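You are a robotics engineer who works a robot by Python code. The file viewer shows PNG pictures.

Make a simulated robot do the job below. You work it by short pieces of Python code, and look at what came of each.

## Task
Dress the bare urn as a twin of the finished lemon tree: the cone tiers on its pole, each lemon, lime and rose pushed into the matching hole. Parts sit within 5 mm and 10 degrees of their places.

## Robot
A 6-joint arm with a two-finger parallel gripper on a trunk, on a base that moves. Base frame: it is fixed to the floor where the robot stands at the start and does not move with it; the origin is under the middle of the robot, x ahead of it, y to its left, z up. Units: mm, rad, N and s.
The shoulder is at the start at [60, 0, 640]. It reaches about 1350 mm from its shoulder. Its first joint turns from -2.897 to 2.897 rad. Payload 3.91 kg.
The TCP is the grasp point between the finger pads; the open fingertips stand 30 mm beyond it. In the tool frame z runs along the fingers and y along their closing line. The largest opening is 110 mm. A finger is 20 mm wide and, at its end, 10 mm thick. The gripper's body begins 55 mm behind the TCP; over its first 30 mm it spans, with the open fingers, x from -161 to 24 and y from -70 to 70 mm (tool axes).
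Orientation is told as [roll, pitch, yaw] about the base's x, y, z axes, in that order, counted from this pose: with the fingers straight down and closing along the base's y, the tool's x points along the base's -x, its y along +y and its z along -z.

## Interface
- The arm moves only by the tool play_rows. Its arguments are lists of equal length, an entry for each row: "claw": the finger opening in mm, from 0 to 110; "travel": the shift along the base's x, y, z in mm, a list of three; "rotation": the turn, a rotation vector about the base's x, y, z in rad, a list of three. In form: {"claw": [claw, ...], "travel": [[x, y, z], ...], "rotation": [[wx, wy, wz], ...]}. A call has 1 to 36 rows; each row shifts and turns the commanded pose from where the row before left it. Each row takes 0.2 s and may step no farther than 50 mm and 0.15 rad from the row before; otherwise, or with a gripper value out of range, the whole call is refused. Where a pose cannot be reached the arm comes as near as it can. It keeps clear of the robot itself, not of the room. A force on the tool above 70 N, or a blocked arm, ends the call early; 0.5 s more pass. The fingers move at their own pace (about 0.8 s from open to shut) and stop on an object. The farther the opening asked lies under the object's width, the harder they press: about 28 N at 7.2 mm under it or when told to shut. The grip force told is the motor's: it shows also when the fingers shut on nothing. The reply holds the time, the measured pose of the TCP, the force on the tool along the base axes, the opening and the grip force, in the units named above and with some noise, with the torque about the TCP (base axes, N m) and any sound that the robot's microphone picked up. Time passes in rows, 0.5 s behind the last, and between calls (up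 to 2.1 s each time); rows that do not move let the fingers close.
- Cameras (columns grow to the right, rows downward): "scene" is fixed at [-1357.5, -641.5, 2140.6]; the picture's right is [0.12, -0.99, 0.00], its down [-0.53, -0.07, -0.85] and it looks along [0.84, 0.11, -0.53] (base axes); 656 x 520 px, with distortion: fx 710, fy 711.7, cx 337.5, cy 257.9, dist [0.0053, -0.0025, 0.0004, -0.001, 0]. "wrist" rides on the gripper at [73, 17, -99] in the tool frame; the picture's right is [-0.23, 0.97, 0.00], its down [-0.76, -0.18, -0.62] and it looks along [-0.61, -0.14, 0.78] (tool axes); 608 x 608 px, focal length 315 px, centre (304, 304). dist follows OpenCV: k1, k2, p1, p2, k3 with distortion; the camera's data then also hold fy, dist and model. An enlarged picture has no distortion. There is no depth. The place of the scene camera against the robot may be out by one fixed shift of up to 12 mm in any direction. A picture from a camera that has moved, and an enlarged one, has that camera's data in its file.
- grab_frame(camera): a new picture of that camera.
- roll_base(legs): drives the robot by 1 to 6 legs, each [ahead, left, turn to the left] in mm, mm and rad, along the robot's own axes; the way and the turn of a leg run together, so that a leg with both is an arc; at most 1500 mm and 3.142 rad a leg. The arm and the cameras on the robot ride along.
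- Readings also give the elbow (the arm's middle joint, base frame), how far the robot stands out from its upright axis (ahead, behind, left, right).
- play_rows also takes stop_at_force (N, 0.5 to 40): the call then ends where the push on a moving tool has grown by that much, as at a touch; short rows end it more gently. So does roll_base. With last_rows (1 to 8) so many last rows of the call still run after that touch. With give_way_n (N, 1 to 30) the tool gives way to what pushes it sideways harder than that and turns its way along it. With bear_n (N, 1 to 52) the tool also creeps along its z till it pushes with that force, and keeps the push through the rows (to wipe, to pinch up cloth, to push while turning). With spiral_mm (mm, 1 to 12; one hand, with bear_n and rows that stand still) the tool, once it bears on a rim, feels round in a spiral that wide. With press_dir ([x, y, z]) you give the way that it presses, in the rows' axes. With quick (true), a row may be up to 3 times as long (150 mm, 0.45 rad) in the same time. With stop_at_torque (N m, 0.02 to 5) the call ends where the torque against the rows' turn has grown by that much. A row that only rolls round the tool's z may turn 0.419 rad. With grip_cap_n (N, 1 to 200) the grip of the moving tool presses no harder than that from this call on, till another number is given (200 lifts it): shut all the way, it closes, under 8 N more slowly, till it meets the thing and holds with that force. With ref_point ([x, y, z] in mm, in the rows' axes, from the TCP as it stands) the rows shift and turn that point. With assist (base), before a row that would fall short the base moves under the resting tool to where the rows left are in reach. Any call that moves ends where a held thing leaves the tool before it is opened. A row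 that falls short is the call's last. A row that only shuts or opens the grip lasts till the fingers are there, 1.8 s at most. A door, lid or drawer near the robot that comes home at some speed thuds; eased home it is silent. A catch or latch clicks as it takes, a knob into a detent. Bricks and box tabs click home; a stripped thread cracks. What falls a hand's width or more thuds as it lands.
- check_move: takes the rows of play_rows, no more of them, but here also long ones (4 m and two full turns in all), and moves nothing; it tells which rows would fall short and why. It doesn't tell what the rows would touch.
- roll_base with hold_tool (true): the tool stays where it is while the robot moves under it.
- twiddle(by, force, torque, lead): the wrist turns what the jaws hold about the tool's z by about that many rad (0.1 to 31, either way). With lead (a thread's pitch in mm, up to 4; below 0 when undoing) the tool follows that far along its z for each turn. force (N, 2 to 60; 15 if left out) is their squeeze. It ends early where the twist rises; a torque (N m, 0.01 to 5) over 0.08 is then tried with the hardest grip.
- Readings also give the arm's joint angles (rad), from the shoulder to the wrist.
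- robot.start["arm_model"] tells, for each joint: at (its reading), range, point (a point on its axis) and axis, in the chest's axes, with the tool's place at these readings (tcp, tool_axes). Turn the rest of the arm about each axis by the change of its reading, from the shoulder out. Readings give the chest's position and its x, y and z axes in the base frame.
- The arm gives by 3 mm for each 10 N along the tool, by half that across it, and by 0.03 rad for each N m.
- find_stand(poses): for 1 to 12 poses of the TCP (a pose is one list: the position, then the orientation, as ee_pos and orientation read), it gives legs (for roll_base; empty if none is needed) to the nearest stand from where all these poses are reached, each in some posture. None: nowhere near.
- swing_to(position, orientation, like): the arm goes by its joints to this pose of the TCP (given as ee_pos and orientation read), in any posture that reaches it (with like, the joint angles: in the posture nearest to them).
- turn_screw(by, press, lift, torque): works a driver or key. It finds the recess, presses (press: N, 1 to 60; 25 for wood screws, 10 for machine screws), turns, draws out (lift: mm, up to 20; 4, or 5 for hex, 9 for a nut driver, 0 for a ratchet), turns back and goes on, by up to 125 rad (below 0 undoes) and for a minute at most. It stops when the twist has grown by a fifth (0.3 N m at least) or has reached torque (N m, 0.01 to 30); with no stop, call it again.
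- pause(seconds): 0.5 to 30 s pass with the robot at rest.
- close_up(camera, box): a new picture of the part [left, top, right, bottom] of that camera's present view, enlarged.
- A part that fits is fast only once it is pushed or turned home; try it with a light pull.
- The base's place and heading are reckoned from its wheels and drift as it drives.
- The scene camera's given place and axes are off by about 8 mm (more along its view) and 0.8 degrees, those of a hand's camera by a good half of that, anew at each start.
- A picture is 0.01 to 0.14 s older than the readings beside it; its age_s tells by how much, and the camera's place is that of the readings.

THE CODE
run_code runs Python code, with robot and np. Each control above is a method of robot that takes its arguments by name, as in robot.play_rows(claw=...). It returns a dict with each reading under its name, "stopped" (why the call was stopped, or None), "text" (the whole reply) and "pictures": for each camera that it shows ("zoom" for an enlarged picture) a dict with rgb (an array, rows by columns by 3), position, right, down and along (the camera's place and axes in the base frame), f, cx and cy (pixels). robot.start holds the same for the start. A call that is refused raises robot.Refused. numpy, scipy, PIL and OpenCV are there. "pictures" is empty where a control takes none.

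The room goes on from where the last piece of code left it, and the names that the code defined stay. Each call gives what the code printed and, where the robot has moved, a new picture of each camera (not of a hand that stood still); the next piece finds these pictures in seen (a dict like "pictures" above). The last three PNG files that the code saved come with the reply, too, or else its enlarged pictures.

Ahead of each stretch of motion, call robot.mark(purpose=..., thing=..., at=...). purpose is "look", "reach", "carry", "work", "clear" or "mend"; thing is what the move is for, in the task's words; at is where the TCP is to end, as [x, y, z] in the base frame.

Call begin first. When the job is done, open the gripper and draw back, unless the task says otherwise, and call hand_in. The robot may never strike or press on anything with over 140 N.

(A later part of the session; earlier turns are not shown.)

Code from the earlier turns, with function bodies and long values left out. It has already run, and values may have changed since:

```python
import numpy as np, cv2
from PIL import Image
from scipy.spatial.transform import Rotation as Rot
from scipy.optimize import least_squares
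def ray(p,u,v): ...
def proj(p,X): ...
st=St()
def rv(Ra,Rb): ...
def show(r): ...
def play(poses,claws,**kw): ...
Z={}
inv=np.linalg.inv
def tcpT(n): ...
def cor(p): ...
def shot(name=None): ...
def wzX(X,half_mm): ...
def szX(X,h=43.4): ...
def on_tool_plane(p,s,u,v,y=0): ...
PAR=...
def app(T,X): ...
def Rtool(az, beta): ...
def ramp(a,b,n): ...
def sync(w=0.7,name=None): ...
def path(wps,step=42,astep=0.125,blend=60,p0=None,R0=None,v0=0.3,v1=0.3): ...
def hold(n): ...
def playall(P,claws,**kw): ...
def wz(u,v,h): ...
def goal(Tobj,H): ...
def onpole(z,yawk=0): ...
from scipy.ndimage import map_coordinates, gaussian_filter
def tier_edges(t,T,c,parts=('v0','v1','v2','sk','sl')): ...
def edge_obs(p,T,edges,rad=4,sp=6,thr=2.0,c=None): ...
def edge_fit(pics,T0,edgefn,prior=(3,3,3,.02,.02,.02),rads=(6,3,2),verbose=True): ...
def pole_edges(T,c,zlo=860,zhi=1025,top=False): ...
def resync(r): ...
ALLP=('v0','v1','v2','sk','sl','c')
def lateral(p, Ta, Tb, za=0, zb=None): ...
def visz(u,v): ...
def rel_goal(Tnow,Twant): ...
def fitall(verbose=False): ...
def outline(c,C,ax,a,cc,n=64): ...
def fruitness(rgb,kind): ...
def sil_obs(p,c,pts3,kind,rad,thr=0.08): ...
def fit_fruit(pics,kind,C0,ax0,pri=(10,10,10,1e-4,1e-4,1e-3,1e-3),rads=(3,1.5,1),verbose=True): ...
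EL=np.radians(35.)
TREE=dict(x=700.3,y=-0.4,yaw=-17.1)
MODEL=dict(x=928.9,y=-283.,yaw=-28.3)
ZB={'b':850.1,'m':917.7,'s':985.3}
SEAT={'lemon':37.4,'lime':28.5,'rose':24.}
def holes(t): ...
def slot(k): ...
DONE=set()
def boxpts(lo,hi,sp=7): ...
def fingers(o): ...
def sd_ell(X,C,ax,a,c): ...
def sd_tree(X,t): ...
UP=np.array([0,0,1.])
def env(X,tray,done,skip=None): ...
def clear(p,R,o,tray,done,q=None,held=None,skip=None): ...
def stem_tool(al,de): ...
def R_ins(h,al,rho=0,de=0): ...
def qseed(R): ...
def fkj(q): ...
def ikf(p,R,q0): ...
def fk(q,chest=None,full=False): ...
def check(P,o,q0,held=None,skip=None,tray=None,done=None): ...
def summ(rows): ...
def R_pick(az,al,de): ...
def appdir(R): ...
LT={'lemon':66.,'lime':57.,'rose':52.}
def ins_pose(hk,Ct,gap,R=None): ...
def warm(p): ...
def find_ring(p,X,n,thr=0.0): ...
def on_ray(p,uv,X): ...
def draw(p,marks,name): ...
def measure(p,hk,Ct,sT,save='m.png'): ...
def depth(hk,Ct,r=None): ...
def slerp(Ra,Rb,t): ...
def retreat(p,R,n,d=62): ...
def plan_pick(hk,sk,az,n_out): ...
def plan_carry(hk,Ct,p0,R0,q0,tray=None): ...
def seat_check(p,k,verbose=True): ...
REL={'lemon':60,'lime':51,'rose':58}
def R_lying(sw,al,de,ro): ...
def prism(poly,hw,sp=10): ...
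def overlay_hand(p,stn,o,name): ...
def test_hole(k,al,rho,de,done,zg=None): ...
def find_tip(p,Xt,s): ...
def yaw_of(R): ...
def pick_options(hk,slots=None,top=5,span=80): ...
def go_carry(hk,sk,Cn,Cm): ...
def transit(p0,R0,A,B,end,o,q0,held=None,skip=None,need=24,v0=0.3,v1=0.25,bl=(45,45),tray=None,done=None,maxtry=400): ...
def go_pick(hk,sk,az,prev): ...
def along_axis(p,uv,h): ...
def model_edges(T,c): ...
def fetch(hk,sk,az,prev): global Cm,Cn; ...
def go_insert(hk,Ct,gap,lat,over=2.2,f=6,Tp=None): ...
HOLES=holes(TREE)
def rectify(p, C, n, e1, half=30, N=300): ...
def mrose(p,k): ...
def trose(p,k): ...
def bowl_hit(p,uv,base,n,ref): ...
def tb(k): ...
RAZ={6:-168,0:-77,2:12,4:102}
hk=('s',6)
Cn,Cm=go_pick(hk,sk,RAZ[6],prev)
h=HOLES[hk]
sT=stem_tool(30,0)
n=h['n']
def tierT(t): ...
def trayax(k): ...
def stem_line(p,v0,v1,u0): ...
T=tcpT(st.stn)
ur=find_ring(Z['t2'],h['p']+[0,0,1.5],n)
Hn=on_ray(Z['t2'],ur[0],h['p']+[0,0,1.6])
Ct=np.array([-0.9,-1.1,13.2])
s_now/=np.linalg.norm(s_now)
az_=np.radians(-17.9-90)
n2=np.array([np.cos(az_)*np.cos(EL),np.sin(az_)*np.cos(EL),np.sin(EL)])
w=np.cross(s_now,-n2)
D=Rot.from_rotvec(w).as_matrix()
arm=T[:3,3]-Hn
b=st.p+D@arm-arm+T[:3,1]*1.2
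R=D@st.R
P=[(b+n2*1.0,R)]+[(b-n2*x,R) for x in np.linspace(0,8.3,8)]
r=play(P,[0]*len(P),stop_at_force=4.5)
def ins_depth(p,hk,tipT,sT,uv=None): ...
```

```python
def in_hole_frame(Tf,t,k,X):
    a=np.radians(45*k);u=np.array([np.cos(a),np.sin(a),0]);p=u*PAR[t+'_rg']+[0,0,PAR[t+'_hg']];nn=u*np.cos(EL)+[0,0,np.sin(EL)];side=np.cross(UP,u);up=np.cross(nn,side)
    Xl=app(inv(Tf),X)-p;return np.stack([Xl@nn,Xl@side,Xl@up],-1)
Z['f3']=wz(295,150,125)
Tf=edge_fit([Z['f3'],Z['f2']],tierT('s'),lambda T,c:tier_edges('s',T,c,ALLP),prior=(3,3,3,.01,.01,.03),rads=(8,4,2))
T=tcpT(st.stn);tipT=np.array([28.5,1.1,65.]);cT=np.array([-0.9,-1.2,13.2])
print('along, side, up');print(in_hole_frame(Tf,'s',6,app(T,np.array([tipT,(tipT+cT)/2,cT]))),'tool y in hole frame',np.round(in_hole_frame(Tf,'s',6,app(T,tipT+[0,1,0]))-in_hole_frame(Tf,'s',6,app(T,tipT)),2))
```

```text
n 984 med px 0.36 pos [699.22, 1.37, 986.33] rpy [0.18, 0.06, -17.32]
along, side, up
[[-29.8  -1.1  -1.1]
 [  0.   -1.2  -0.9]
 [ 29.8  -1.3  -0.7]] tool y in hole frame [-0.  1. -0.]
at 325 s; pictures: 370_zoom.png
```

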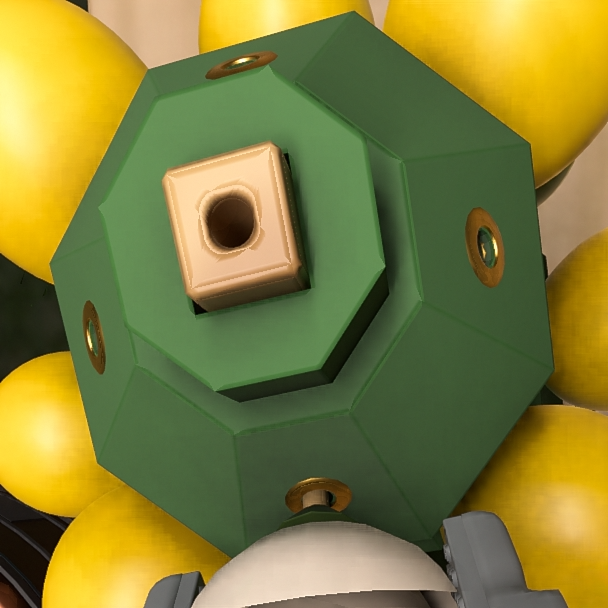

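```python
DONE.add(hk);prev=hk;ZB.update(m=918.2,s=986.5);TREE.update(yaw=-17.3);HOLES=holes(TREE);MH=holes(MODEL);SEAT['rose']=29.
def stem_fit(p,Ct,sT,kind,ut):
    T=tcpT(p['stn']);c=cor(p);tipT=Ct+sT*LT[kind];Xt=app(T,tipT);s=T[:3,:3]@sT;sh=ut-proj(c,Xt)
    im=gaussian_filter(p['rgb'].astype(float),(.8,.8,0));pts=[]
    for x in np.arange(7,26,1.):
        X=Xt-s*x;m=proj(c,X)+sh;d=proj(c,X+s)-proj(c,X);d/=np.linalg.norm(d);nn=np.array([-d[1],d[0]]);hw=2.5*c['f']/np.linalg.norm(X-c['position'])*np.linalg.norm(X-c['position'])/((X-c['position'])@c['along'])
        if not(10<m[1]<598): continue
        ts=np.arange(-hw-22,hw+22,0.25);q=m+ts[:,None]*nn;pr=np.stack([map_coordinates(im[...,k],[q[:,1],q[:,0]],order=1) for k in range(3)],1);g=np.r_[np.zeros(4),np.linalg.norm(pr[8:]-pr[:-8],axis=1),np.zeros(4)]
        g=np.minimum(g,60);best=max(((np.interp(o-w_,ts,g)**.5+np.interp(o+w_,ts,g)**.5,o) for o in np.arange(-18,18,0.25) for w_ in (hw-1.5,hw-.75,hw,hw+.75)))
        pts.append(m+best[1]*nn)
    ys=[];Ti=inv(T);A=[]
    for x,uv in zip(np.arange(7,26,1.),pts):
        o,d=ray(c,*uv);o=app(Ti,o);d=Ti[:3,:3]@d;M=np.array([[d[0],sT[0]],[d[2],sT[2]]]);t=np.linalg.solve(M,(tipT-o)[[0,2]]);A.append((t[1],(o+d*t[0])[1]))
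    A=np.array(A);k=least_squares(lambda k:(k[0]+k[1]*A[:,0]-A[:,1])/0.05,[np.median(A[:,1]),0],loss='cauchy');print('stem y at tip %.2f slope %.1f deg, n %d, scatter %.2f'%(k.x[0],-np.degrees(k.x[1]),len(A),0.05*np.median(abs(k.fun))))
    return k.x
def measure_top(hk,Ct,sT):
    h=HOLES[hk];kind=h['kind'];T=tcpT(st.stn);p=Z['t'];Z['tt']=wzX([TREE['x'],TREE['y'],1030],62)
    Tf=edge_fit([Z['tt']],tierT('s'),lambda T,c:tier_edges('s',T,c,ALLP),prior=(3,3,3,.003,.003,.03),rads=(8,4,2))
    hl=holes(dict(x=0,y=0,yaw=0))[hk];Hm=app(Tf,hl['p']-[0,0,ZB['s']]);n=Tf[:3,:3]@hl['n']
    Hm=0.7*Hm+0.3*h['p'];ur,nn,rad=find_ring(p,Hm,n);H=on_ray(p,ur,Hm);Xt=app(T,Ct+sT*LT[kind]);ut=find_tip(p,Xt,T[:3,:3]@sT);Tp=on_ray(p,ut,Xt)
    k=stem_fit(p,Ct,sT,kind,ut);tT=app(inv(T),Tp);cT=np.array([Ct[0],k[0]+k[1]*LT[kind],Ct[2]]);s=T[:3,:3]@(tT-cT);s/=np.linalg.norm(s)
    d=Tp-H;gap=d@n;lat=d-gap*n
    print('ring rad %.2f'%rad,'hole shift',H-h['p'],'tip in tool',tT,'nominal',Ct+sT*LT[kind],'centre',cT,'gap %.1f lat'%gap,lat,'axis err %.1f'%np.degrees(np.arccos(-s@n)))
    draw(p,[(ur,(255,0,0)),(ut,(255,0,0)),(proj(cor(p),Xt),(0,160,255))],'m.png');return dict(H=H,n=n,Tp=Tp,s=s,gap=gap,lat=lat,cT=cT,tT=tT)
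def insert_top(hk,M,f=4.5,over=1.8):
    n=M['n'];T=tcpT(st.stn);D=Rot.from_rotvec(np.cross(M['s'],-n)*0.9).as_matrix();arm=T[:3,3]-M['Tp'];b=st.p-M['lat']+D@arm-arm;R=D@st.R;trav=M['gap']+30
    robot.mark(purpose='work',thing=HOLES[hk]['kind'],at=(b-n*trav).tolist())
    ds=[1.5]+list(np.linspace(1.5,trav-3.5,11)[1:])+list(np.linspace(trav-3.5,trav+over,6)[1:])
    r=play([(b-n*d,R) for d in ds],[0]*len(ds),stop_at_force=f);show(r);shot();F=np.array(r['ft_force'])
    print('depth %.1f push %.1f'%(-(app(tcpT(st.stn),M['tT'])-M['H'])@n,F@n),'side',F-(F@n)*n)
    if r['stopped']: sync(0.6)
    Z['f2']=wz(300,220,120);return r
hk=('s',0);sk=(0,2)
Ct,sT,_=fetch(hk,sk,RAZ[0],prev)
M=measure_top(hk,Ct,sT)
```

```text
to tray: margin 1.0 via [] {'fing': (1, 'fruit'), 'body': (47, 'trayfruit'), 'arm': (67, 'trayfruit'), 'held': (999, ''), 'joint': 0.23, 'dq': 0.13, 'q6': 0.49, 'n': 18} [1, 5, 30, 53, 76, 105, 138, 156, 180, 185, 154, 124, 96, 67, 34, 7, 4, 4]
t 329.6 stop None pos [392.0, -433.1, 815.9] ori [-0.004, -0.754, -1.343] F [0.8, -0.1, 0.9] M [0.02, -0.01, -0.02] open 58.7 grip 0.0 q [0.777, -0.178, 0.0, 2.339, -0.913, 0.487, 1.29]
slot in tool [ 0.9  3.7 14.4]
actual-commanded [-3.3 -1.8  0.1] [-2.6  3.  -2. ]
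to tree: margin 5.989746513800359 via [] {'fing': (46, 'fruit'), 'body': (61, 'fruit'), 'arm': (107, 'fruit'), 'held': (4, 'tree'), 'joint': 0.09, 'dq': 0.18, 'q6': 0.58, 'n': 19}
t 331.0 stop None pos [396.8, -430.8, 814.8] ori [-0.008, -0.75, -1.341] F [0.7, 0.6, 1.8] M [-0.01, -0.03, 0.0] open 47.6 grip 7.7 q [0.77, -0.173, 0.0, 2.334, -0.911, 0.494, 1.292]
t 336.7 stop None pos [791.8, -28.7, 1073.0] ori [-0.001, 0.213, -0.297] F [0.5, -0.3, -0.1] M [-0.02, -0.02, 0.04] open 47.6 grip 7.3 q [0.054, 0.312, 0.0, 1.183, 0.052, 1.848, 0.253]
actual-cmd [-0.   0.2  0.2]
ring [300.  210.4] 48 rad 6.39 hole shift [ 0.4  0.8 -0.1] | tip [298.1 313.3] tip shift (tool) [ 0.1 -0.3 -0. ] | gap 8.9 lateral [-0.7 -1.2  0.5] axis err 0.3 deg
n 348 med px 0.34 pos [700.1, 0.92, 986.7] rpy [0.02, 0.22, -17.32]
stem y at tip -0.07 slope 0.5 deg, n 17, scatter 0.01
ring rad 6.41 hole shift [0.4 0.8 0. ] tip in tool [41.2 -0.1 57.5] nominal [41.1  0.2 57.6] centre [ 0.9 -0.6 14.4] gap 8.8 lat [-0.7 -1.2  0.5] axis err 0.2
at 337 s; pictures: scene, wrist, g.png, m.png
```

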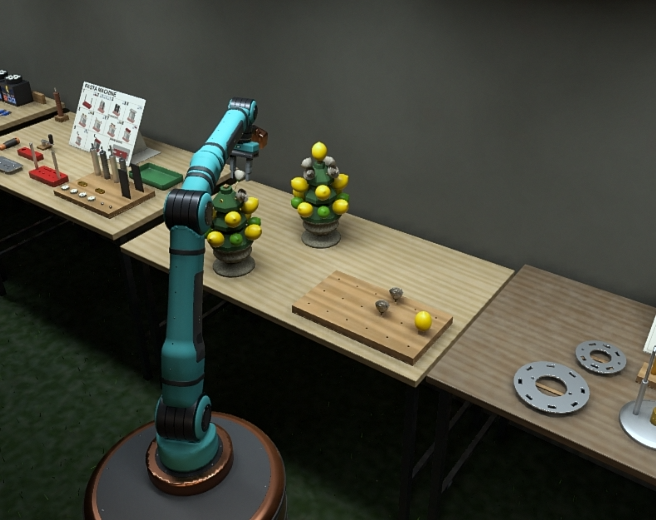

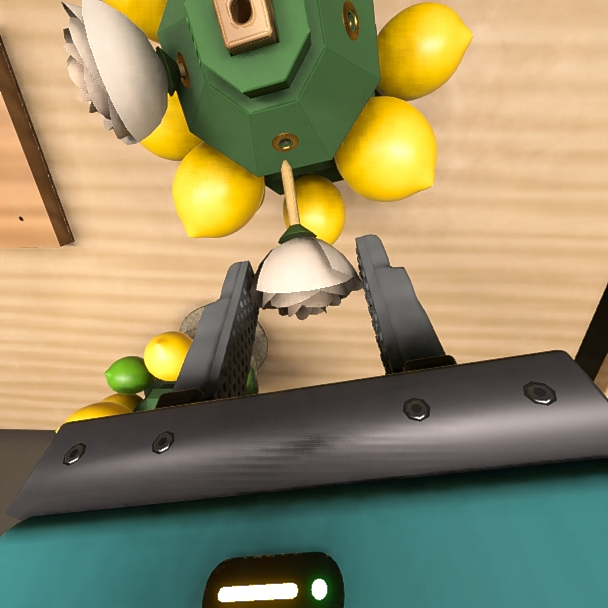

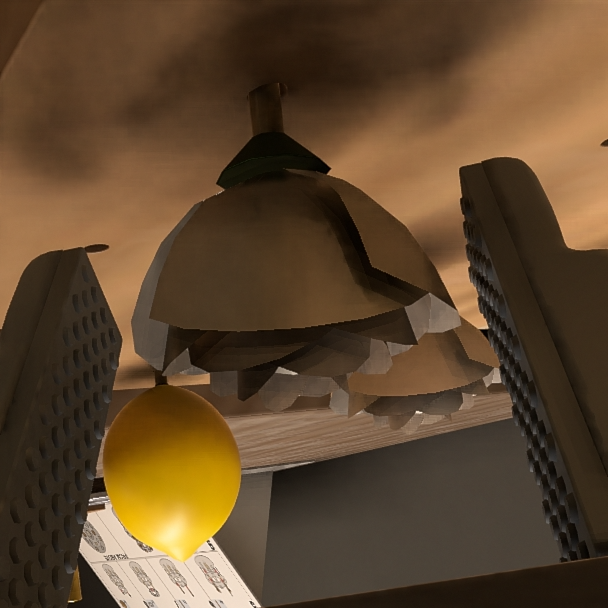

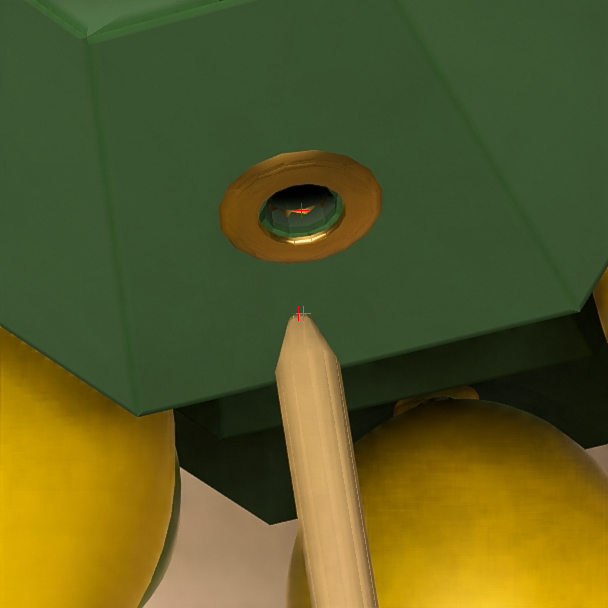

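```python
Z['r6']=wzX(HOLES['s',6]['p']+HOLES['s',6]['n']*18,32)
r=insert_top(hk,M)
```

```text
t 340.9 stop stopped in row 16: the force on the tool changed by as much as was asked; the commanded pose now lies on the row's line, as far along as the tool got pos [760.6, -19.3, 1051.4] ori [-0.001, 0.212, -0.297] F [1.5, -0.7, 0.5] M [0.03, 0.01, -0.02] open 47.6 grip 7.1 q [0.044, 0.248, 0.0, 1.312, 0.054, 1.782, 0.262]
depth 30.1 push 1.6 side [ 0.2 -0.3 -0.4]
actual-commanded [ 0.  -0.  -0.2] [-0.3 -0.  -1.4]
at 341 s; pictures: scene, wrist, 381_zoom.png, 384_zoom.png
```

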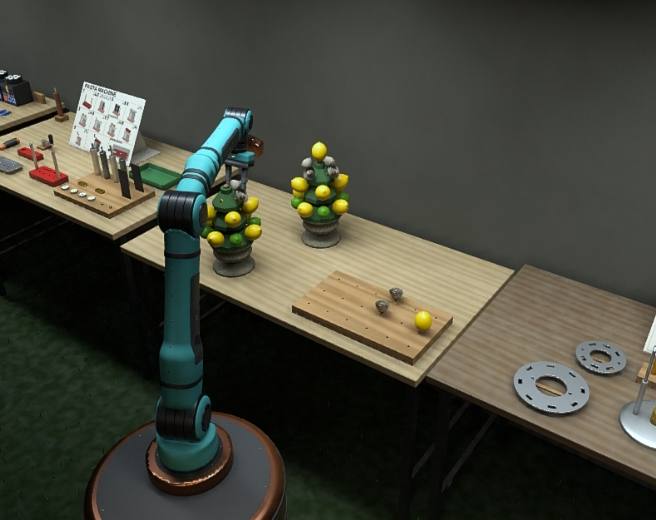

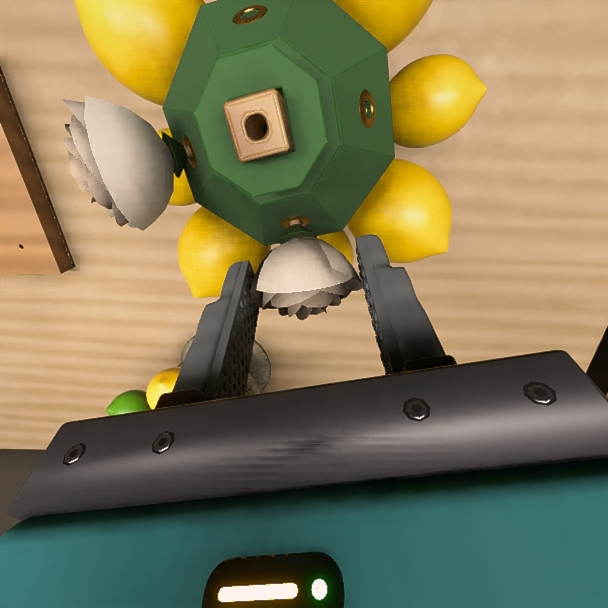

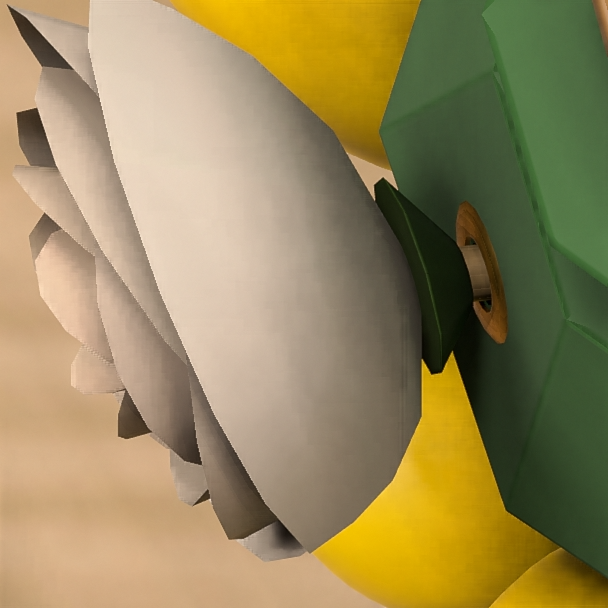

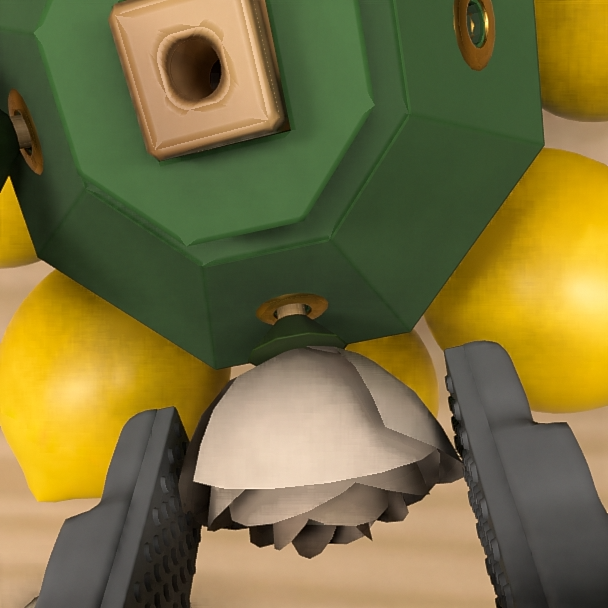

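```python
DONE.add(hk);prev=hk;REL['rose']=57;hk=('s',2);sk=(2,3)
Ct,sT,_=fetch(hk,sk,RAZ[2],prev)
M=measure_top(hk,Ct,sT)
```

```text
to tray: margin 3.0 via [] {'fing': (3, 'fruit'), 'body': (29, 'trayfruit'), 'arm': (63, 'trayfruit'), 'held': (999, ''), 'joint': 0.09, 'dq': 0.12, 'q6': 1.02, 'n': 23} [3, 8, 32, 28, 34, 47, 60, 85, 115, 145, 161, 177, 195, 183, 156, 126, 100, 81, 65, 36, 8, 4, 4]
t 346.5 stop None pos [504.0, -590.3, 815.8] ori [0.001, -0.525, 0.207] F [-0.5, 0.0, 0.3] M [-0.01, 0.0, 0.0] open 56.9 grip 0.1 q [1.059, 0.246, 0.0, 1.798, 0.6, 1.012, -1.569]
slot in tool [-1.6  1.1 14.2]
actual-commanded [-0.7 -1.2 -1.5] [-0.5 -1.5 -1.9]
to tree: margin 0.5781359375498241 via [array([ 570., -100., 1100.])] {'fing': (22, 'tree'), 'body': (83, 'fruit'), 'arm': (121, 'trayfruit'), 'held': (4, 'tree'), 'joint': 0.15, 'dq': 0.09, 'q6': 1.1, 'n': 24}
t 347.7 stop None pos [504.3, -589.3, 815.8] ori [0.003, -0.522, 0.203] F [-1.1, -0.2, 2.1] M [0.04, 0.05, 0.02] open 45.0 grip 6.6 q [1.058, 0.244, 0.0, 1.798, 0.597, 1.016, -1.564]
t 354.0 stop None pos [729.0, 94.5, 1071.9] ori [-0.002, 0.433, 1.268] F [1.0, 0.4, -0.8] M [0.02, 0.03, 0.0] open 45.0 grip 6.3 q [-0.25, 0.201, 0.0, 1.363, -0.377, 1.794, -1.063]
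actual-cmd [ 0.2  1.6 -0.7]
ring [281.8 240.7] 48 rad 6.39 hole shift [1.3 0.1 0. ] | tip [294.5 322.2] tip shift (tool) [ 1.2 -1.1  0.2] | gap 8.6 lateral [-0.1  0.3 -0.3] axis err 0.2 deg
n 482 med px 0.30 pos [700.6, 0.15, 986.61] rpy [-0.22, -0.04, -17.84]
stem y at tip -1.03 slope -1.6 deg, n 19, scatter 0.01
ring rad 6.40 hole shift [1.3 0.2 0. ] tip in tool [29.2 -0.9 65.5] nominal [27.9  0.2 65.3] centre [-1.6  0.6 14.2] gap 8.6 lat [-0.1  0.2 -0.3] axis err 2.1
at 354 s; pictures: scene, wrist, g.png, m.png
```

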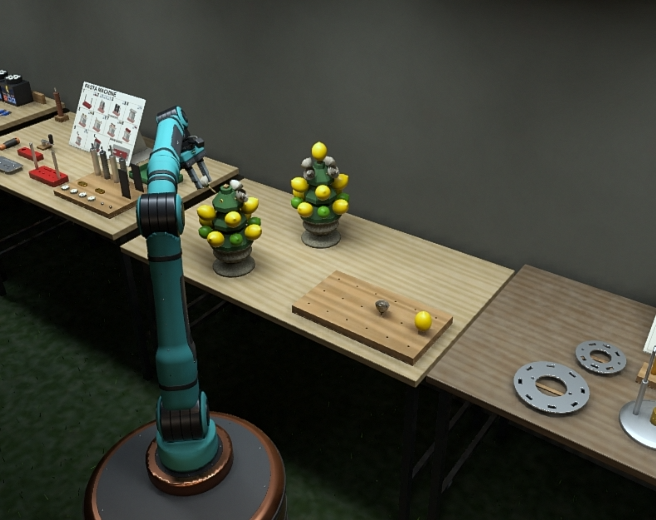

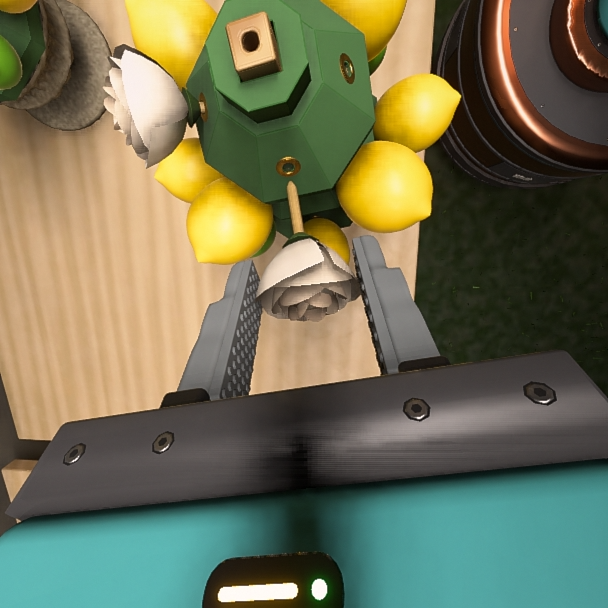

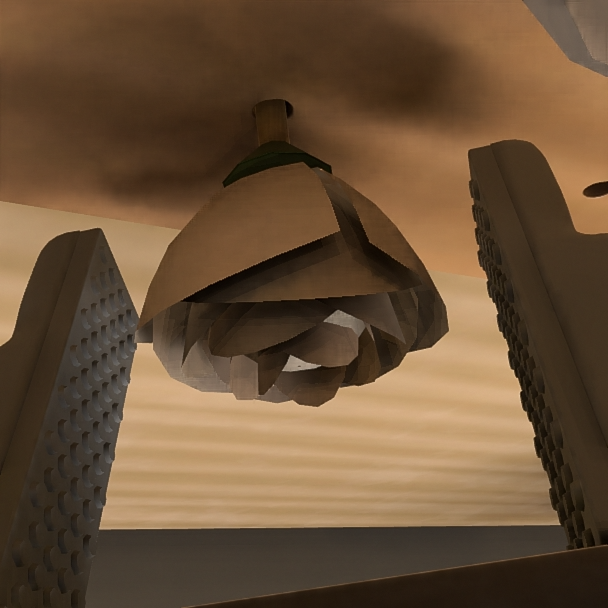

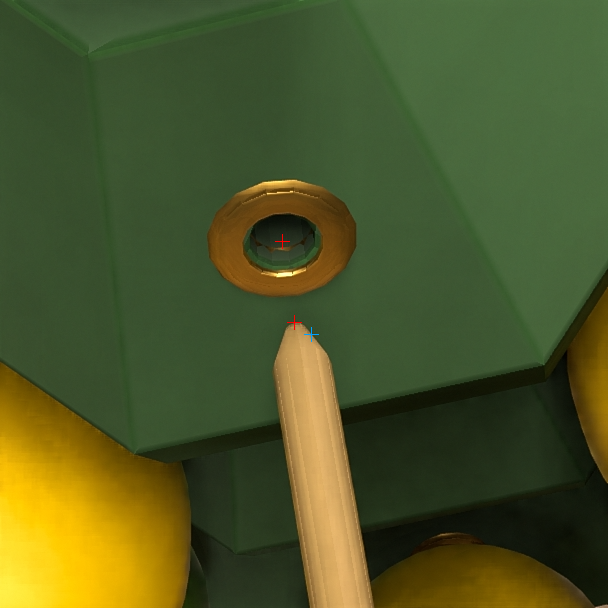

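```python
Z['s']=szX(HOLES[hk]['p']+[0,20,20]);p=Z['s'];cs=cor(p);u,v=proj(cs,M['Tp']).astype(int)
pts=np.array([M['Tp'],M['Tp']-M['s']*25,HOLES['s',4]['p'],HOLES['t',0]['p']]);uv=(proj(cs,pts)-[u-60,v-50]+0.44)*7
im=cv2.resize(p['rgb'][v-50:v+55,u-60:u+90],None,fx=7,fy=7,interpolation=cv2.INTER_CUBIC);draw(dict(rgb=im),[(x,(255,0,0)) for x in uv],'s.png');print(uv)
```

```text
[[424.3 355. ]
 [184.8 156. ]
 [647.4 713.2]
 [845.   59.7]]
at 354 s; pictures: s.png
```

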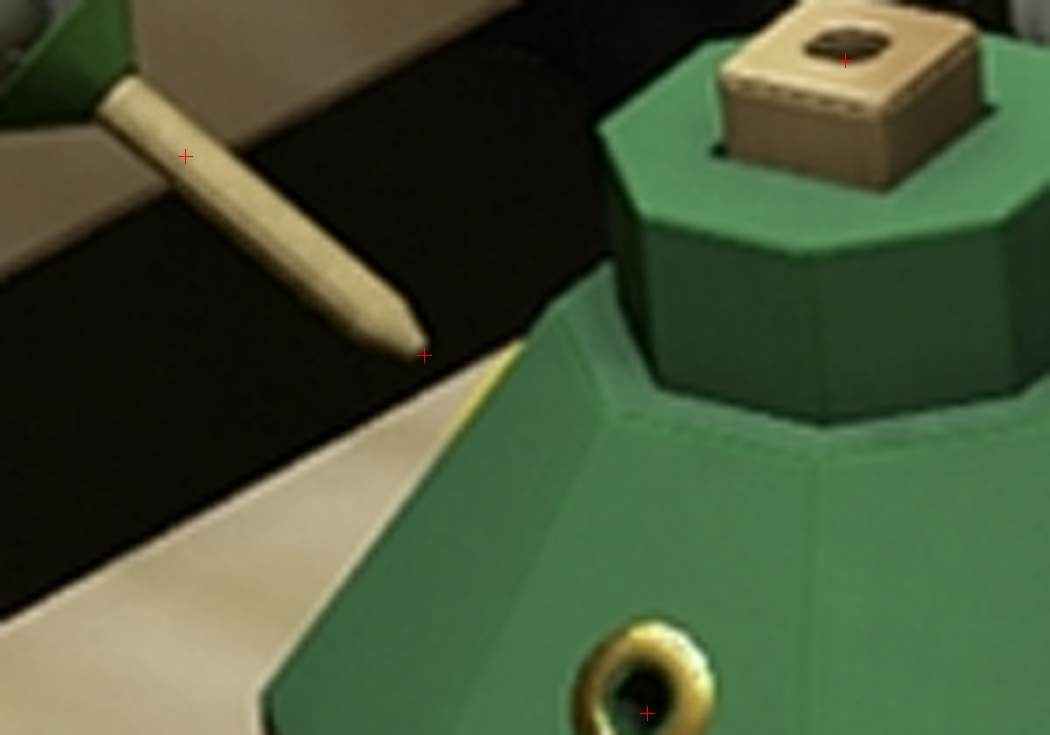

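```python
n=M['n'];upf=UP-n*(UP@n);upf/=np.linalg.norm(upf);M['lat']=M['lat']-upf*0.5
r=insert_top(hk,M)
```

```text
t 357.5 stop None pos [721.5, 61.4, 1050.7] ori [0.023, 0.427, 1.253] F [1.2, 2.1, 0.7] M [0.05, -0.06, 0.02] open 45.0 grip 6.0 q [-0.201, 0.182, 0.0, 1.426, -0.361, 1.759, -1.075]
depth 31.1 push 2.3 side [ 0.6  0.3 -0.6]
at 357 s; pictures: scene, wrist, 399_zoom.png
```

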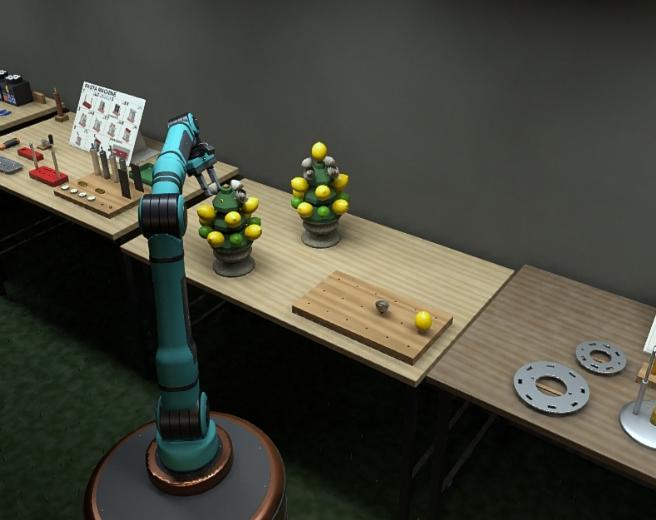

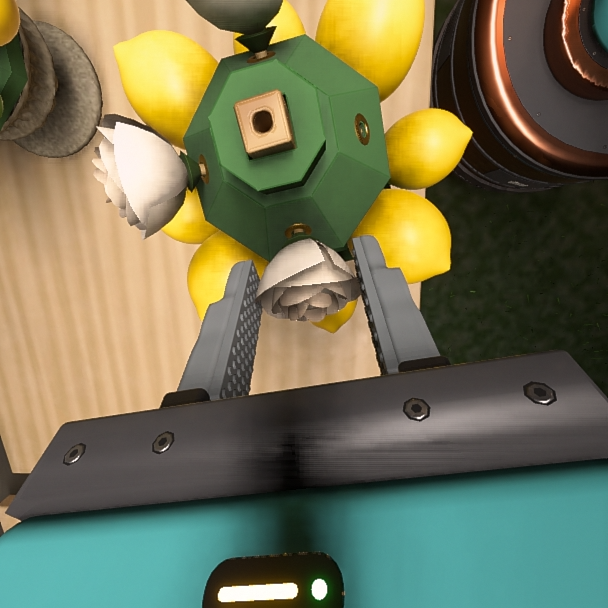

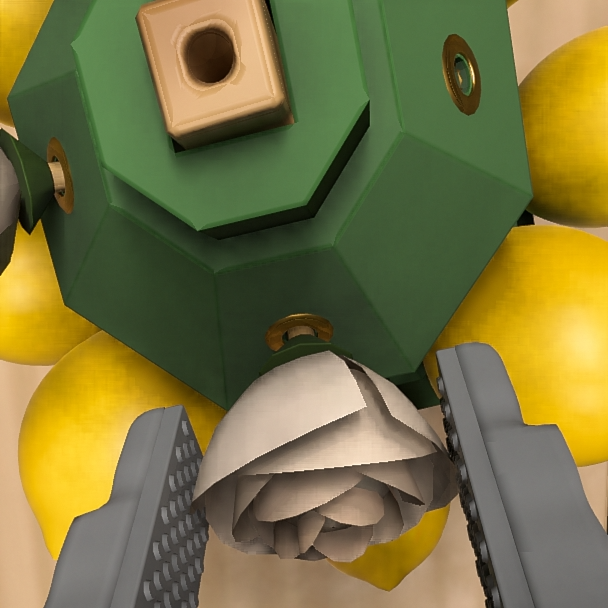

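```python
DONE.add(hk);prev=hk;hk=('s',4);sk=(1,3)
Ct,sT,_=fetch(hk,sk,RAZ[4],prev)
M=measure_top(hk,Ct,sT)
```

```text
to tray: margin 2.0 via [array([ 640., -200., 1100.])] {'fing': (2, 'fruit'), 'body': (46, 'trayfruit'), 'arm': (68, 'trayfruit'), 'held': (999, ''), 'joint': 0.13, 'dq': 0.11, 'q6': 1.64, 'n': 25} [2, 7, 35, 30, 24, 25, 24, 40, 69, 102, 135, 169, 192, 204, 220, 204, 175, 142, 112, 89, 68, 37, 9, 4, 4]
t 364.0 stop None pos [439.9, -552.8, 816.2] ori [-0.002, -0.524, 1.784] F [-1.7, 0.2, 0.4] M [0.0, 0.01, -0.02] open 56.7 grip 0.1 q [1.023, 0.347, 0.0, 1.649, 0.168, 1.641, -2.838]
slot in tool [ 0.2  0.8 13.2]
actual-commanded [ 0.6  1.3 -1.5] [-0.2 -1.7  2.6]
to tree: margin 35.126386656169686 via [] {'fing': (49, 'tree'), 'body': (88, 'trayfruit'), 'arm': (121, 'trayfruit'), 'held': (4, 'tree'), 'joint': 0.09, 'dq': 0.1, 'q6': 1.14, 'n': 20}
t 365.1 stop None pos [439.4, -552.8, 816.7] ori [0.0, -0.526, 1.784] F [1.2, -0.1, 1.3] M [0.0, -0.07, -0.02] open 48.1 grip 6.7 q [1.023, 0.349, 0.0, 1.648, 0.168, 1.642, -2.838]
t 367.1 stop None pos [439.9, -543.3, 922.3] ori [-0.008, -0.508, 1.796] F [-0.7, 0.1, 0.0] M [0.01, 0.02, -0.01] open 48.0 grip 6.4 q [1.014, 0.284, 0.0, 1.538, 0.171, 1.796, -2.812]
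actual-cmd [-166.1 -573.1 -149.2]
Traceback (most recent call last):
  File "code88", line 7, in fetch
    return go_carry(hk,sk,Cn,Cm)
  File "code80", line 27, in go_carry
    return Ct,sT,measure(Z['t'],hk,Ct,sT)
                 ~~~~~~~^^^^^^^^^^^^^^^^^
  File "code54", line 38, in measure
    ur,nn,rad=find_ring(p,h['p'],h['n']);ut=find_tip(p,Xt,s)
              ~~~~~~~~~^^^^^^^^^^^^^^^^^
  File "code54", line 16, in find_ring
    Dm=np.array([a for a,b in pts]);Q=u0+Dm*np.array([b for a,b in pts])[:,None];N=Dm/np.linalg.norm(Dm,axis=1)[:,None]
                                      ~~^~~~~~~~~~~~~~~~~~~~~~~~~~~~~~~~~~~~~~~~
ValueError: operands could not be broadcast together with shapes (2,) (0,0)
at 367 s; pictures: scene, wrist, g.png
```

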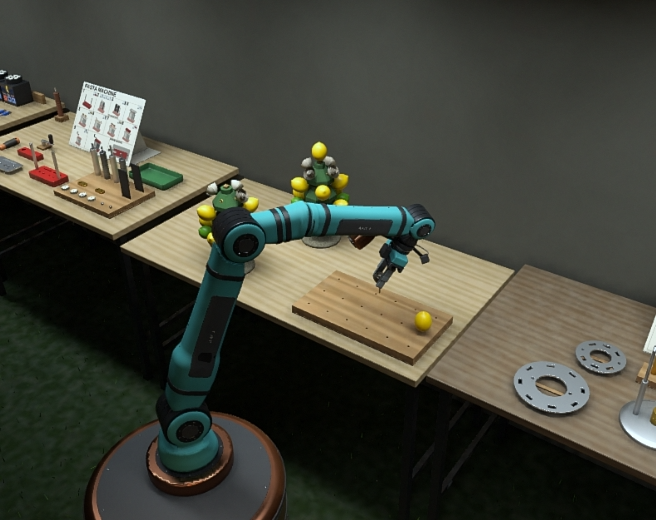

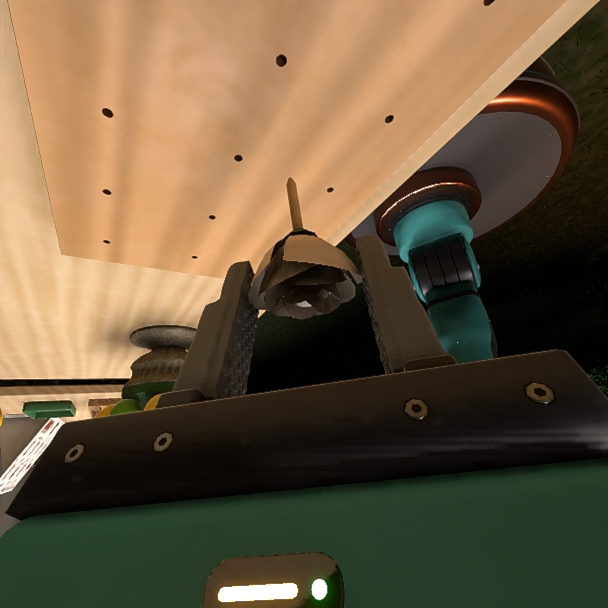

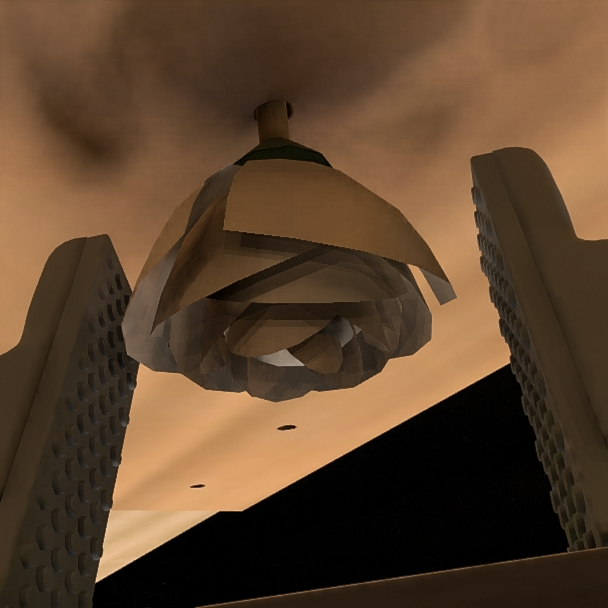

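```python
print(st.last['text'])
T=tcpT(st.stn);st.p=T[:3,3].copy();st.R=T[:3,:3].copy()
def rows_of(P):
    p,R=st.p,st.R;T_=[];W=[]
    for p2,R2 in P: T_.append([float(x) for x in p2-p]);W.append([float(x) for x in rv(R,R2)]);p,R=p2,R2
    return T_,W
def dry(P,claw=0.):
    T_,W=rows_of(P[:36]);return robot.check_move(claw=[float(claw)]*len(T_),travel=T_,rotation=W)
h=HOLES[hk];sT=stem_tool(30,0);Ct=np.array([Cn[0],0.2,Cn[2]]);pi_,Ri=ins_pose(hk,Ct,9);B=pi_+h['n']*40-Ri[:,2]*25
Rm=Rtool(112,8)
P=path([(st.p+[5,70,35],Rm,60),(B,Ri,40),(pi_,Ri)],v0=0.3,v1=0.25)
rows,q=check(P,48,st.last['joint angles'],held=(Ct,sT,'rose'));print(summ(rows),[round(r[3],2) for r in rows]);print(dry(P)['text'])
```

```text
t: 367.1
ee_pos: [439.9, -543.3, 922.3]
orientation: [-0.008, -0.508, 1.796]
ft_force: [-0.7, 0.1, 0.0]
moment: [0.01, 0.02, -0.01]
opening: 48.0
finger_force: 6.4
joint angles: [1.014, 0.284, 0.0, 1.538, 0.171, 1.796, -2.812]
elbow: [171.8, -177.9, 1198.9]
out of reach, approached as far as the arm can: row 8 (row 8: the arm would meet the robot's body; short by 30.0 mm and 0.035 rad)
joints allow a turn about the tool's z of: [5.585, 0.0]
robot x, y, heading: [-0.1, 0.2, 0.006]
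stands out: [520.0, 305.0, 305.0, 708.0]
chest position: [60.7, -1.5, 638.9]
chest axes: [[1.0, 0.0, -0.0027], [0.0, 1.0, 0.0028], [0.0027, -0.0028, 1.0]]
{'fing': (49, 'tree'), 'body': (111, 'fruit'), 'arm': (136, 'tree'), 'held': (4, 'tree'), 'joint': 0.11, 'dq': 0.09, 'q6': 1.14, 'n': 20} [np.float64(1.77), np.float64(1.71), np.float64(1.62), np.float64(1.54), np.float64(1.48), np.float64(1.45), np.float64(1.42), np.float64(1.4), np.float64(1.38), np.float64(1.36), np.float64(1.34), np.float64(1.33), np.float64(1.31), np.float64(1.29), np.float64(1.28), np.float64(1.26), np.float64(1.25), np.float64(1.2), np.float64(1.16), np.float64(1.14)]
every row is in reach
at 367 s; pictures: scene, wrist
```

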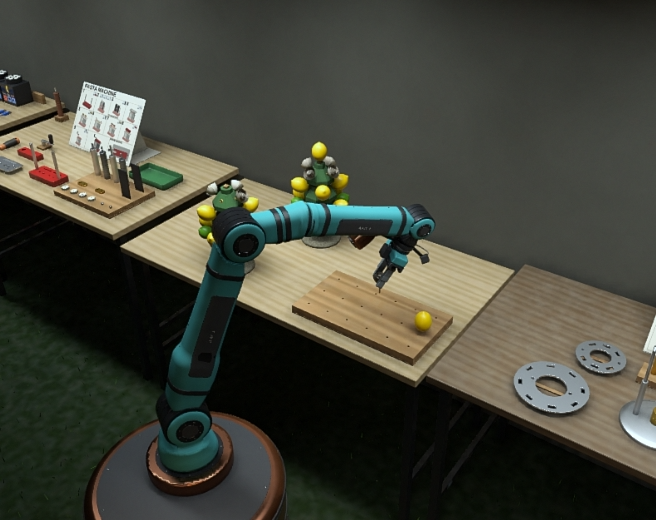

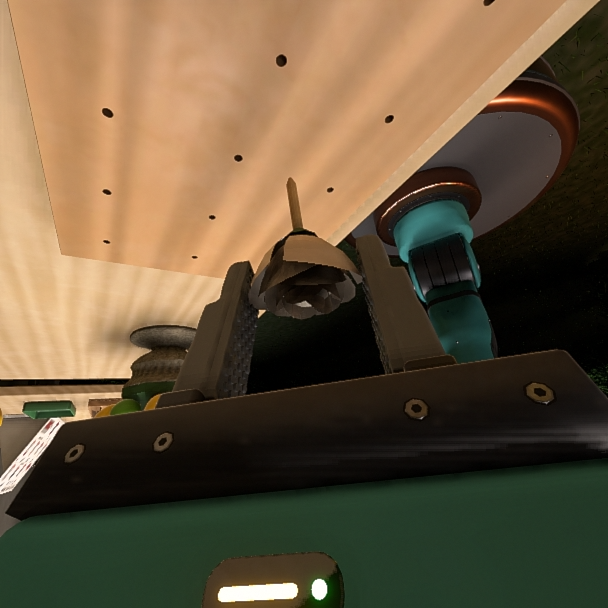

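```python
import inspect
print(hk, st.p, len(P))
print(dry(P))
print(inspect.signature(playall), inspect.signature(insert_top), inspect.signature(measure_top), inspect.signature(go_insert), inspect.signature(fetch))
print(pi_)
```

```text
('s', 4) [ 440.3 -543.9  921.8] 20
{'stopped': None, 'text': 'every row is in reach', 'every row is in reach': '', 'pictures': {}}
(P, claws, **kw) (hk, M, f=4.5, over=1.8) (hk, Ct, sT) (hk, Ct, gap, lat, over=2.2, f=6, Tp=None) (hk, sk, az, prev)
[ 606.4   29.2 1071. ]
at 367 s; pictures: scene, wrist
```

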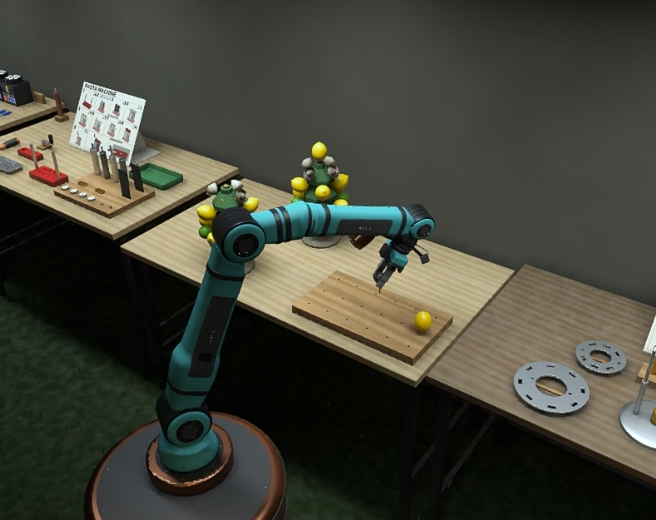

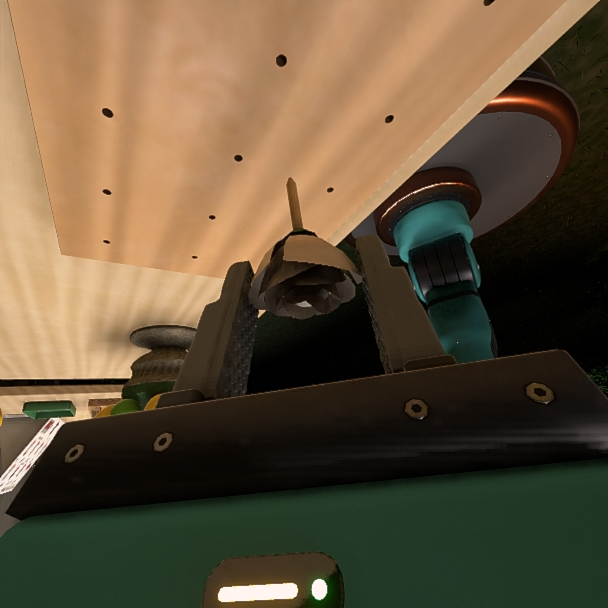

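```python
robot.mark(purpose='carry',thing='rose',at=[float(x) for x in pi_])
r=playall(P,0);show(r);print(r['text'][:300]);shot(); Z['t']=wzX(h['p']+h['n']*8,20)
try:
    M=measure_top(hk,Ct,sT);print(M)
except Exception as e:
    print('err',e)
```

```text
t 372.3 stop None pos [605.9, 28.2, 1072.9] ori [0.004, 0.436, 2.844] F [-0.7, 0.3, 0.3] M [0.02, 0.01, 0.01] open 48.0 grip 7.1 q [-0.119, -0.218, 0.0, 1.817, -0.192, 1.148, -2.683]
t: 372.3
ee_pos: [605.9, 28.2, 1072.9]
orientation: [0.004, 0.436, 2.844]
ft_force: [-0.7, 0.3, 0.3]
moment: [0.02, 0.01, 0.01]
opening: 48.0
finger_force: 7.1
joint angles: [-0.119, -0.218, 0.0, 1.817, -0.192, 1.148, -2.683]
elbow: [-22.4, -9.0, 1230.0]
joints allow a turn about the tool's z of: [5
n 433 med px 0.30 pos [699.69, -0.3, 987.18] rpy [0.06, -0.23, -18.38]
stem y at tip -0.76 slope -1.2 deg, n 19, scatter 0.01
ring rad 6.36 hole shift [0.2 0.6 0.4] tip in tool [33.3  0.1 65.2] nominal [29.7  0.2 64.3] centre [ 0.2  0.5 13.2] gap 6.8 lat [ 1.8 -1.5  3.2] axis err 2.5
{'H': array([ 665.2,   11.4, 1020.5]), 'n': array([-0.8,  0.3,  0.6]), 'Tp': array([ 661.7,   11.7, 1027.6]), 's': array([ 0.8, -0.2, -0.5]), 'gap': np.float64(6.83557977739501), 'lat': array([ 1.8, -1.5,  3.2]), 'cT': array([ 0.2,  0.5, 13.2]), 'tT': array([33.3,  0.1, 65.2])}
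at 372 s; pictures: scene, wrist, m.png
```

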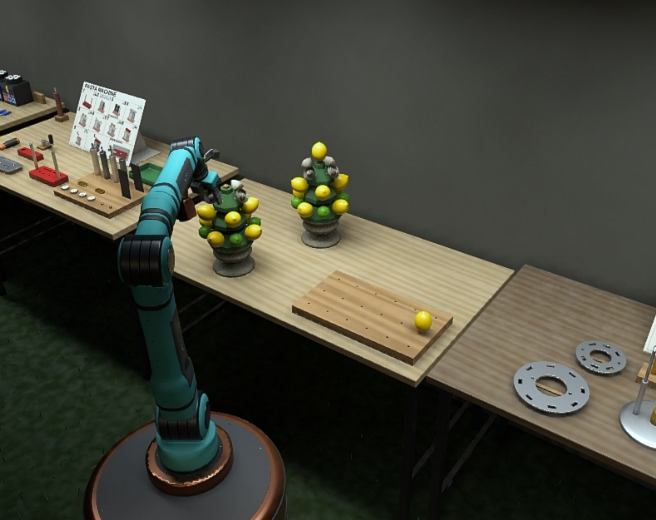

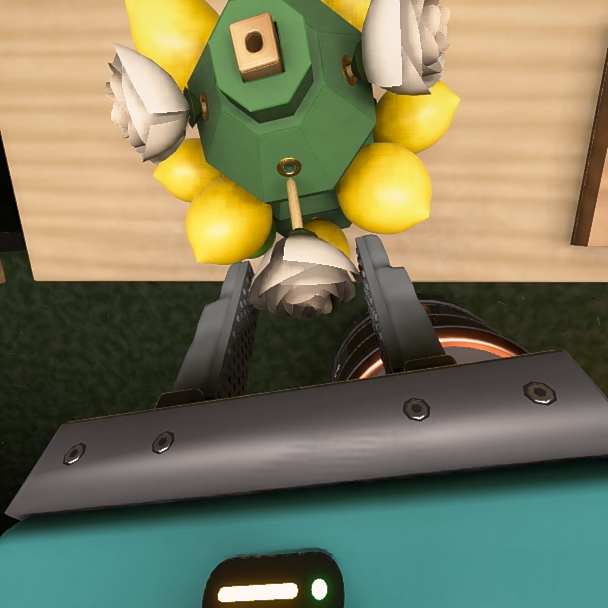

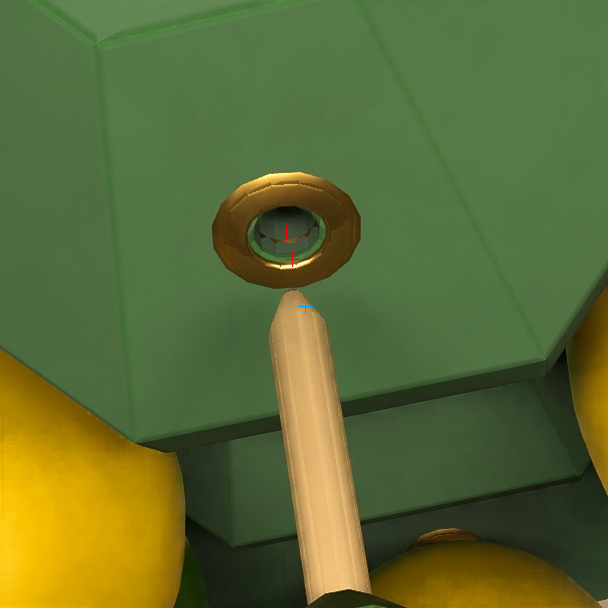

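```python
Z['poleA']=wzX(np.array([700,0.3,1061.1]),22)
print(Z['poleA'].keys())
```

```text
dict_keys(['position', 'right', 'down', 'along', 'f', 'cx', 'cy', 'age_s', 'rgb', 'stn'])
at 372 s; pictures: 419_zoom.png
```

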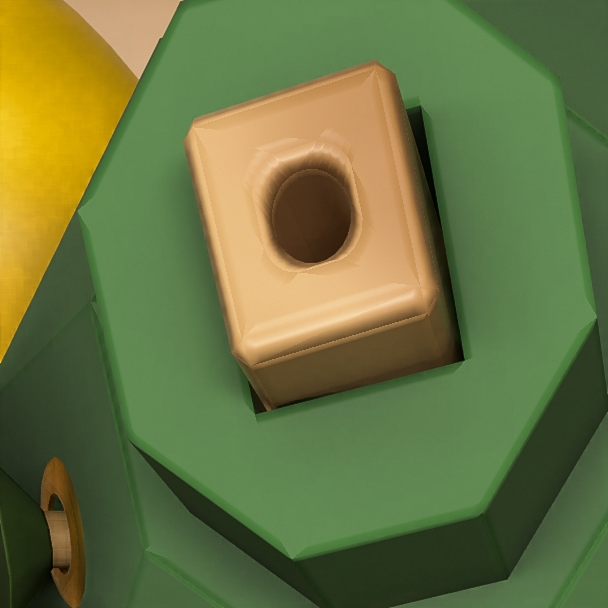

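```python
Z['s1']=szX(M['Tp'],22)
p=Z['s1'];c=cor(p)
T=tcpT(st.stn)
draw(p,[(proj(c,M['Tp']),(255,0,0)),(proj(c,M['H']),(0,160,255)),(proj(c,app(T,M['cT'])),(255,255,0))],'s1.png')
Z['w1']=wz(300,240,90);p=Z['w1'];c=cor(p)
pts=[(proj(c,app(T,Ct+sT*x)),(0,160,255)) for x in (0,LT['rose']-33,LT['rose'])]
draw(p,pts,'w1.png')
print(Ct,sT,LT,[k for k in Z])
```

```text
[ 0.2  0.2 13.2] [0.5 0.  0.9] {'lemon': 66.0, 'lime': 59.0, 'rose': 59.0} ['s_model', 's_urn', 'w_model', 'w_urn', 'w_t12', 'w_t3', 's_t3', 's_t1', 's_tray', 's_grip1', 'w_fL', 'w_fR', 'w2_pole', 'w2_tiers', 's_grip2', 'w2_urn', 'w2_model', 's_urn2', 's_left', 'w3_big', 'w3_col', 's3', 'w3_fL', 'w3_fR', 's3_small', 'w4_col', 's4', 'w4_g', 'w5_g', 's5', 's6', 's7', 's8', 'w9_mid', 's9', 'w11', 's11', 'w11_p', 'w12_model', 's13', 'w13_model', 'w14', 's14', 'w16', 'w16_p', 's16', 's17', 's18', 's18_trayL', 's18_trayR', 'w19', 's19', 'w19_b', 'w19_rose', 'w20', 'w21', 'w21_t', 's21', 'w22_t', 'w22', 's22', 'w23', 's23', 'w24', 's24', 'g', 's', 'f', 't', 'f2', 's_drop', 'd1', 'd1s', 'd2', 'd3', 'd3s', 'c', 'c1', 'rose_a', 's_roses', 's_mr', 'g2', 'ptop', 't2', 'tt', 'f3', 'r6', 'poleA', 's1', 'w1']
at 372 s; pictures: s1.png, w1.png
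```

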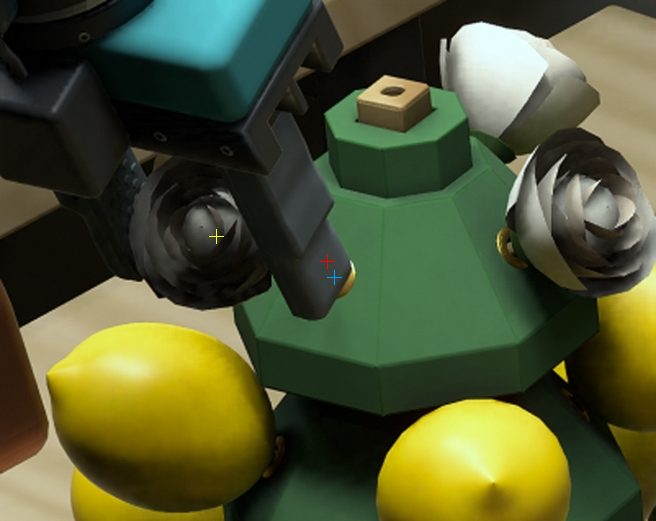

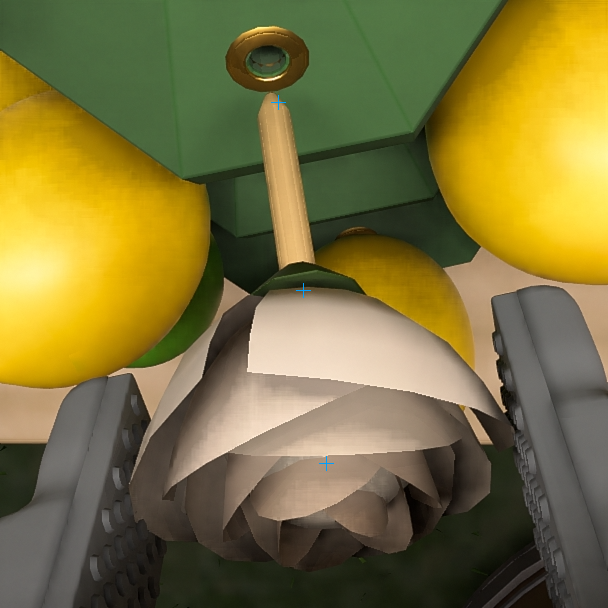

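```python
p=Z['t'];im=Image.fromarray(p['rgb']).crop((250,250,350,350)).resize((600,600),Image.BICUBIC);im.save('tip.png')
_ft=find_tip
find_tip=lambda p,X,s:np.array([293.,289.5])
M=measure_top(hk,Ct,sT);print(M)
find_tip=_ft
```

```text
n 435 med px 0.30 pos [699.7, -0.3, 987.17] rpy [0.05, -0.23, -18.38]
stem y at tip -0.78 slope -1.3 deg, n 19, scatter 0.01
ring rad 6.36 hole shift [0.2 0.6 0.4] tip in tool [31.1 -0.4 64.6] nominal [29.7  0.2 64.3] centre [ 0.2  0.6 13.2] gap 8.5 lat [ 1.1 -0.8  1.9] axis err 2.0
{'H': array([ 665.2,   11.4, 1020.5]), 'n': array([-0.8,  0.3,  0.6]), 'Tp': array([ 659.8,   12.8, 1027.2]), 's': array([ 0.8, -0.2, -0.6]), 'gap': np.float64(8.466935294072986), 'lat': array([ 1.1, -0.8,  1.9]), 'cT': array([ 0.2,  0.6, 13.2]), 'tT': array([31.1, -0.4, 64.6])}
at 372 s; pictures: tip.png, m.png
```

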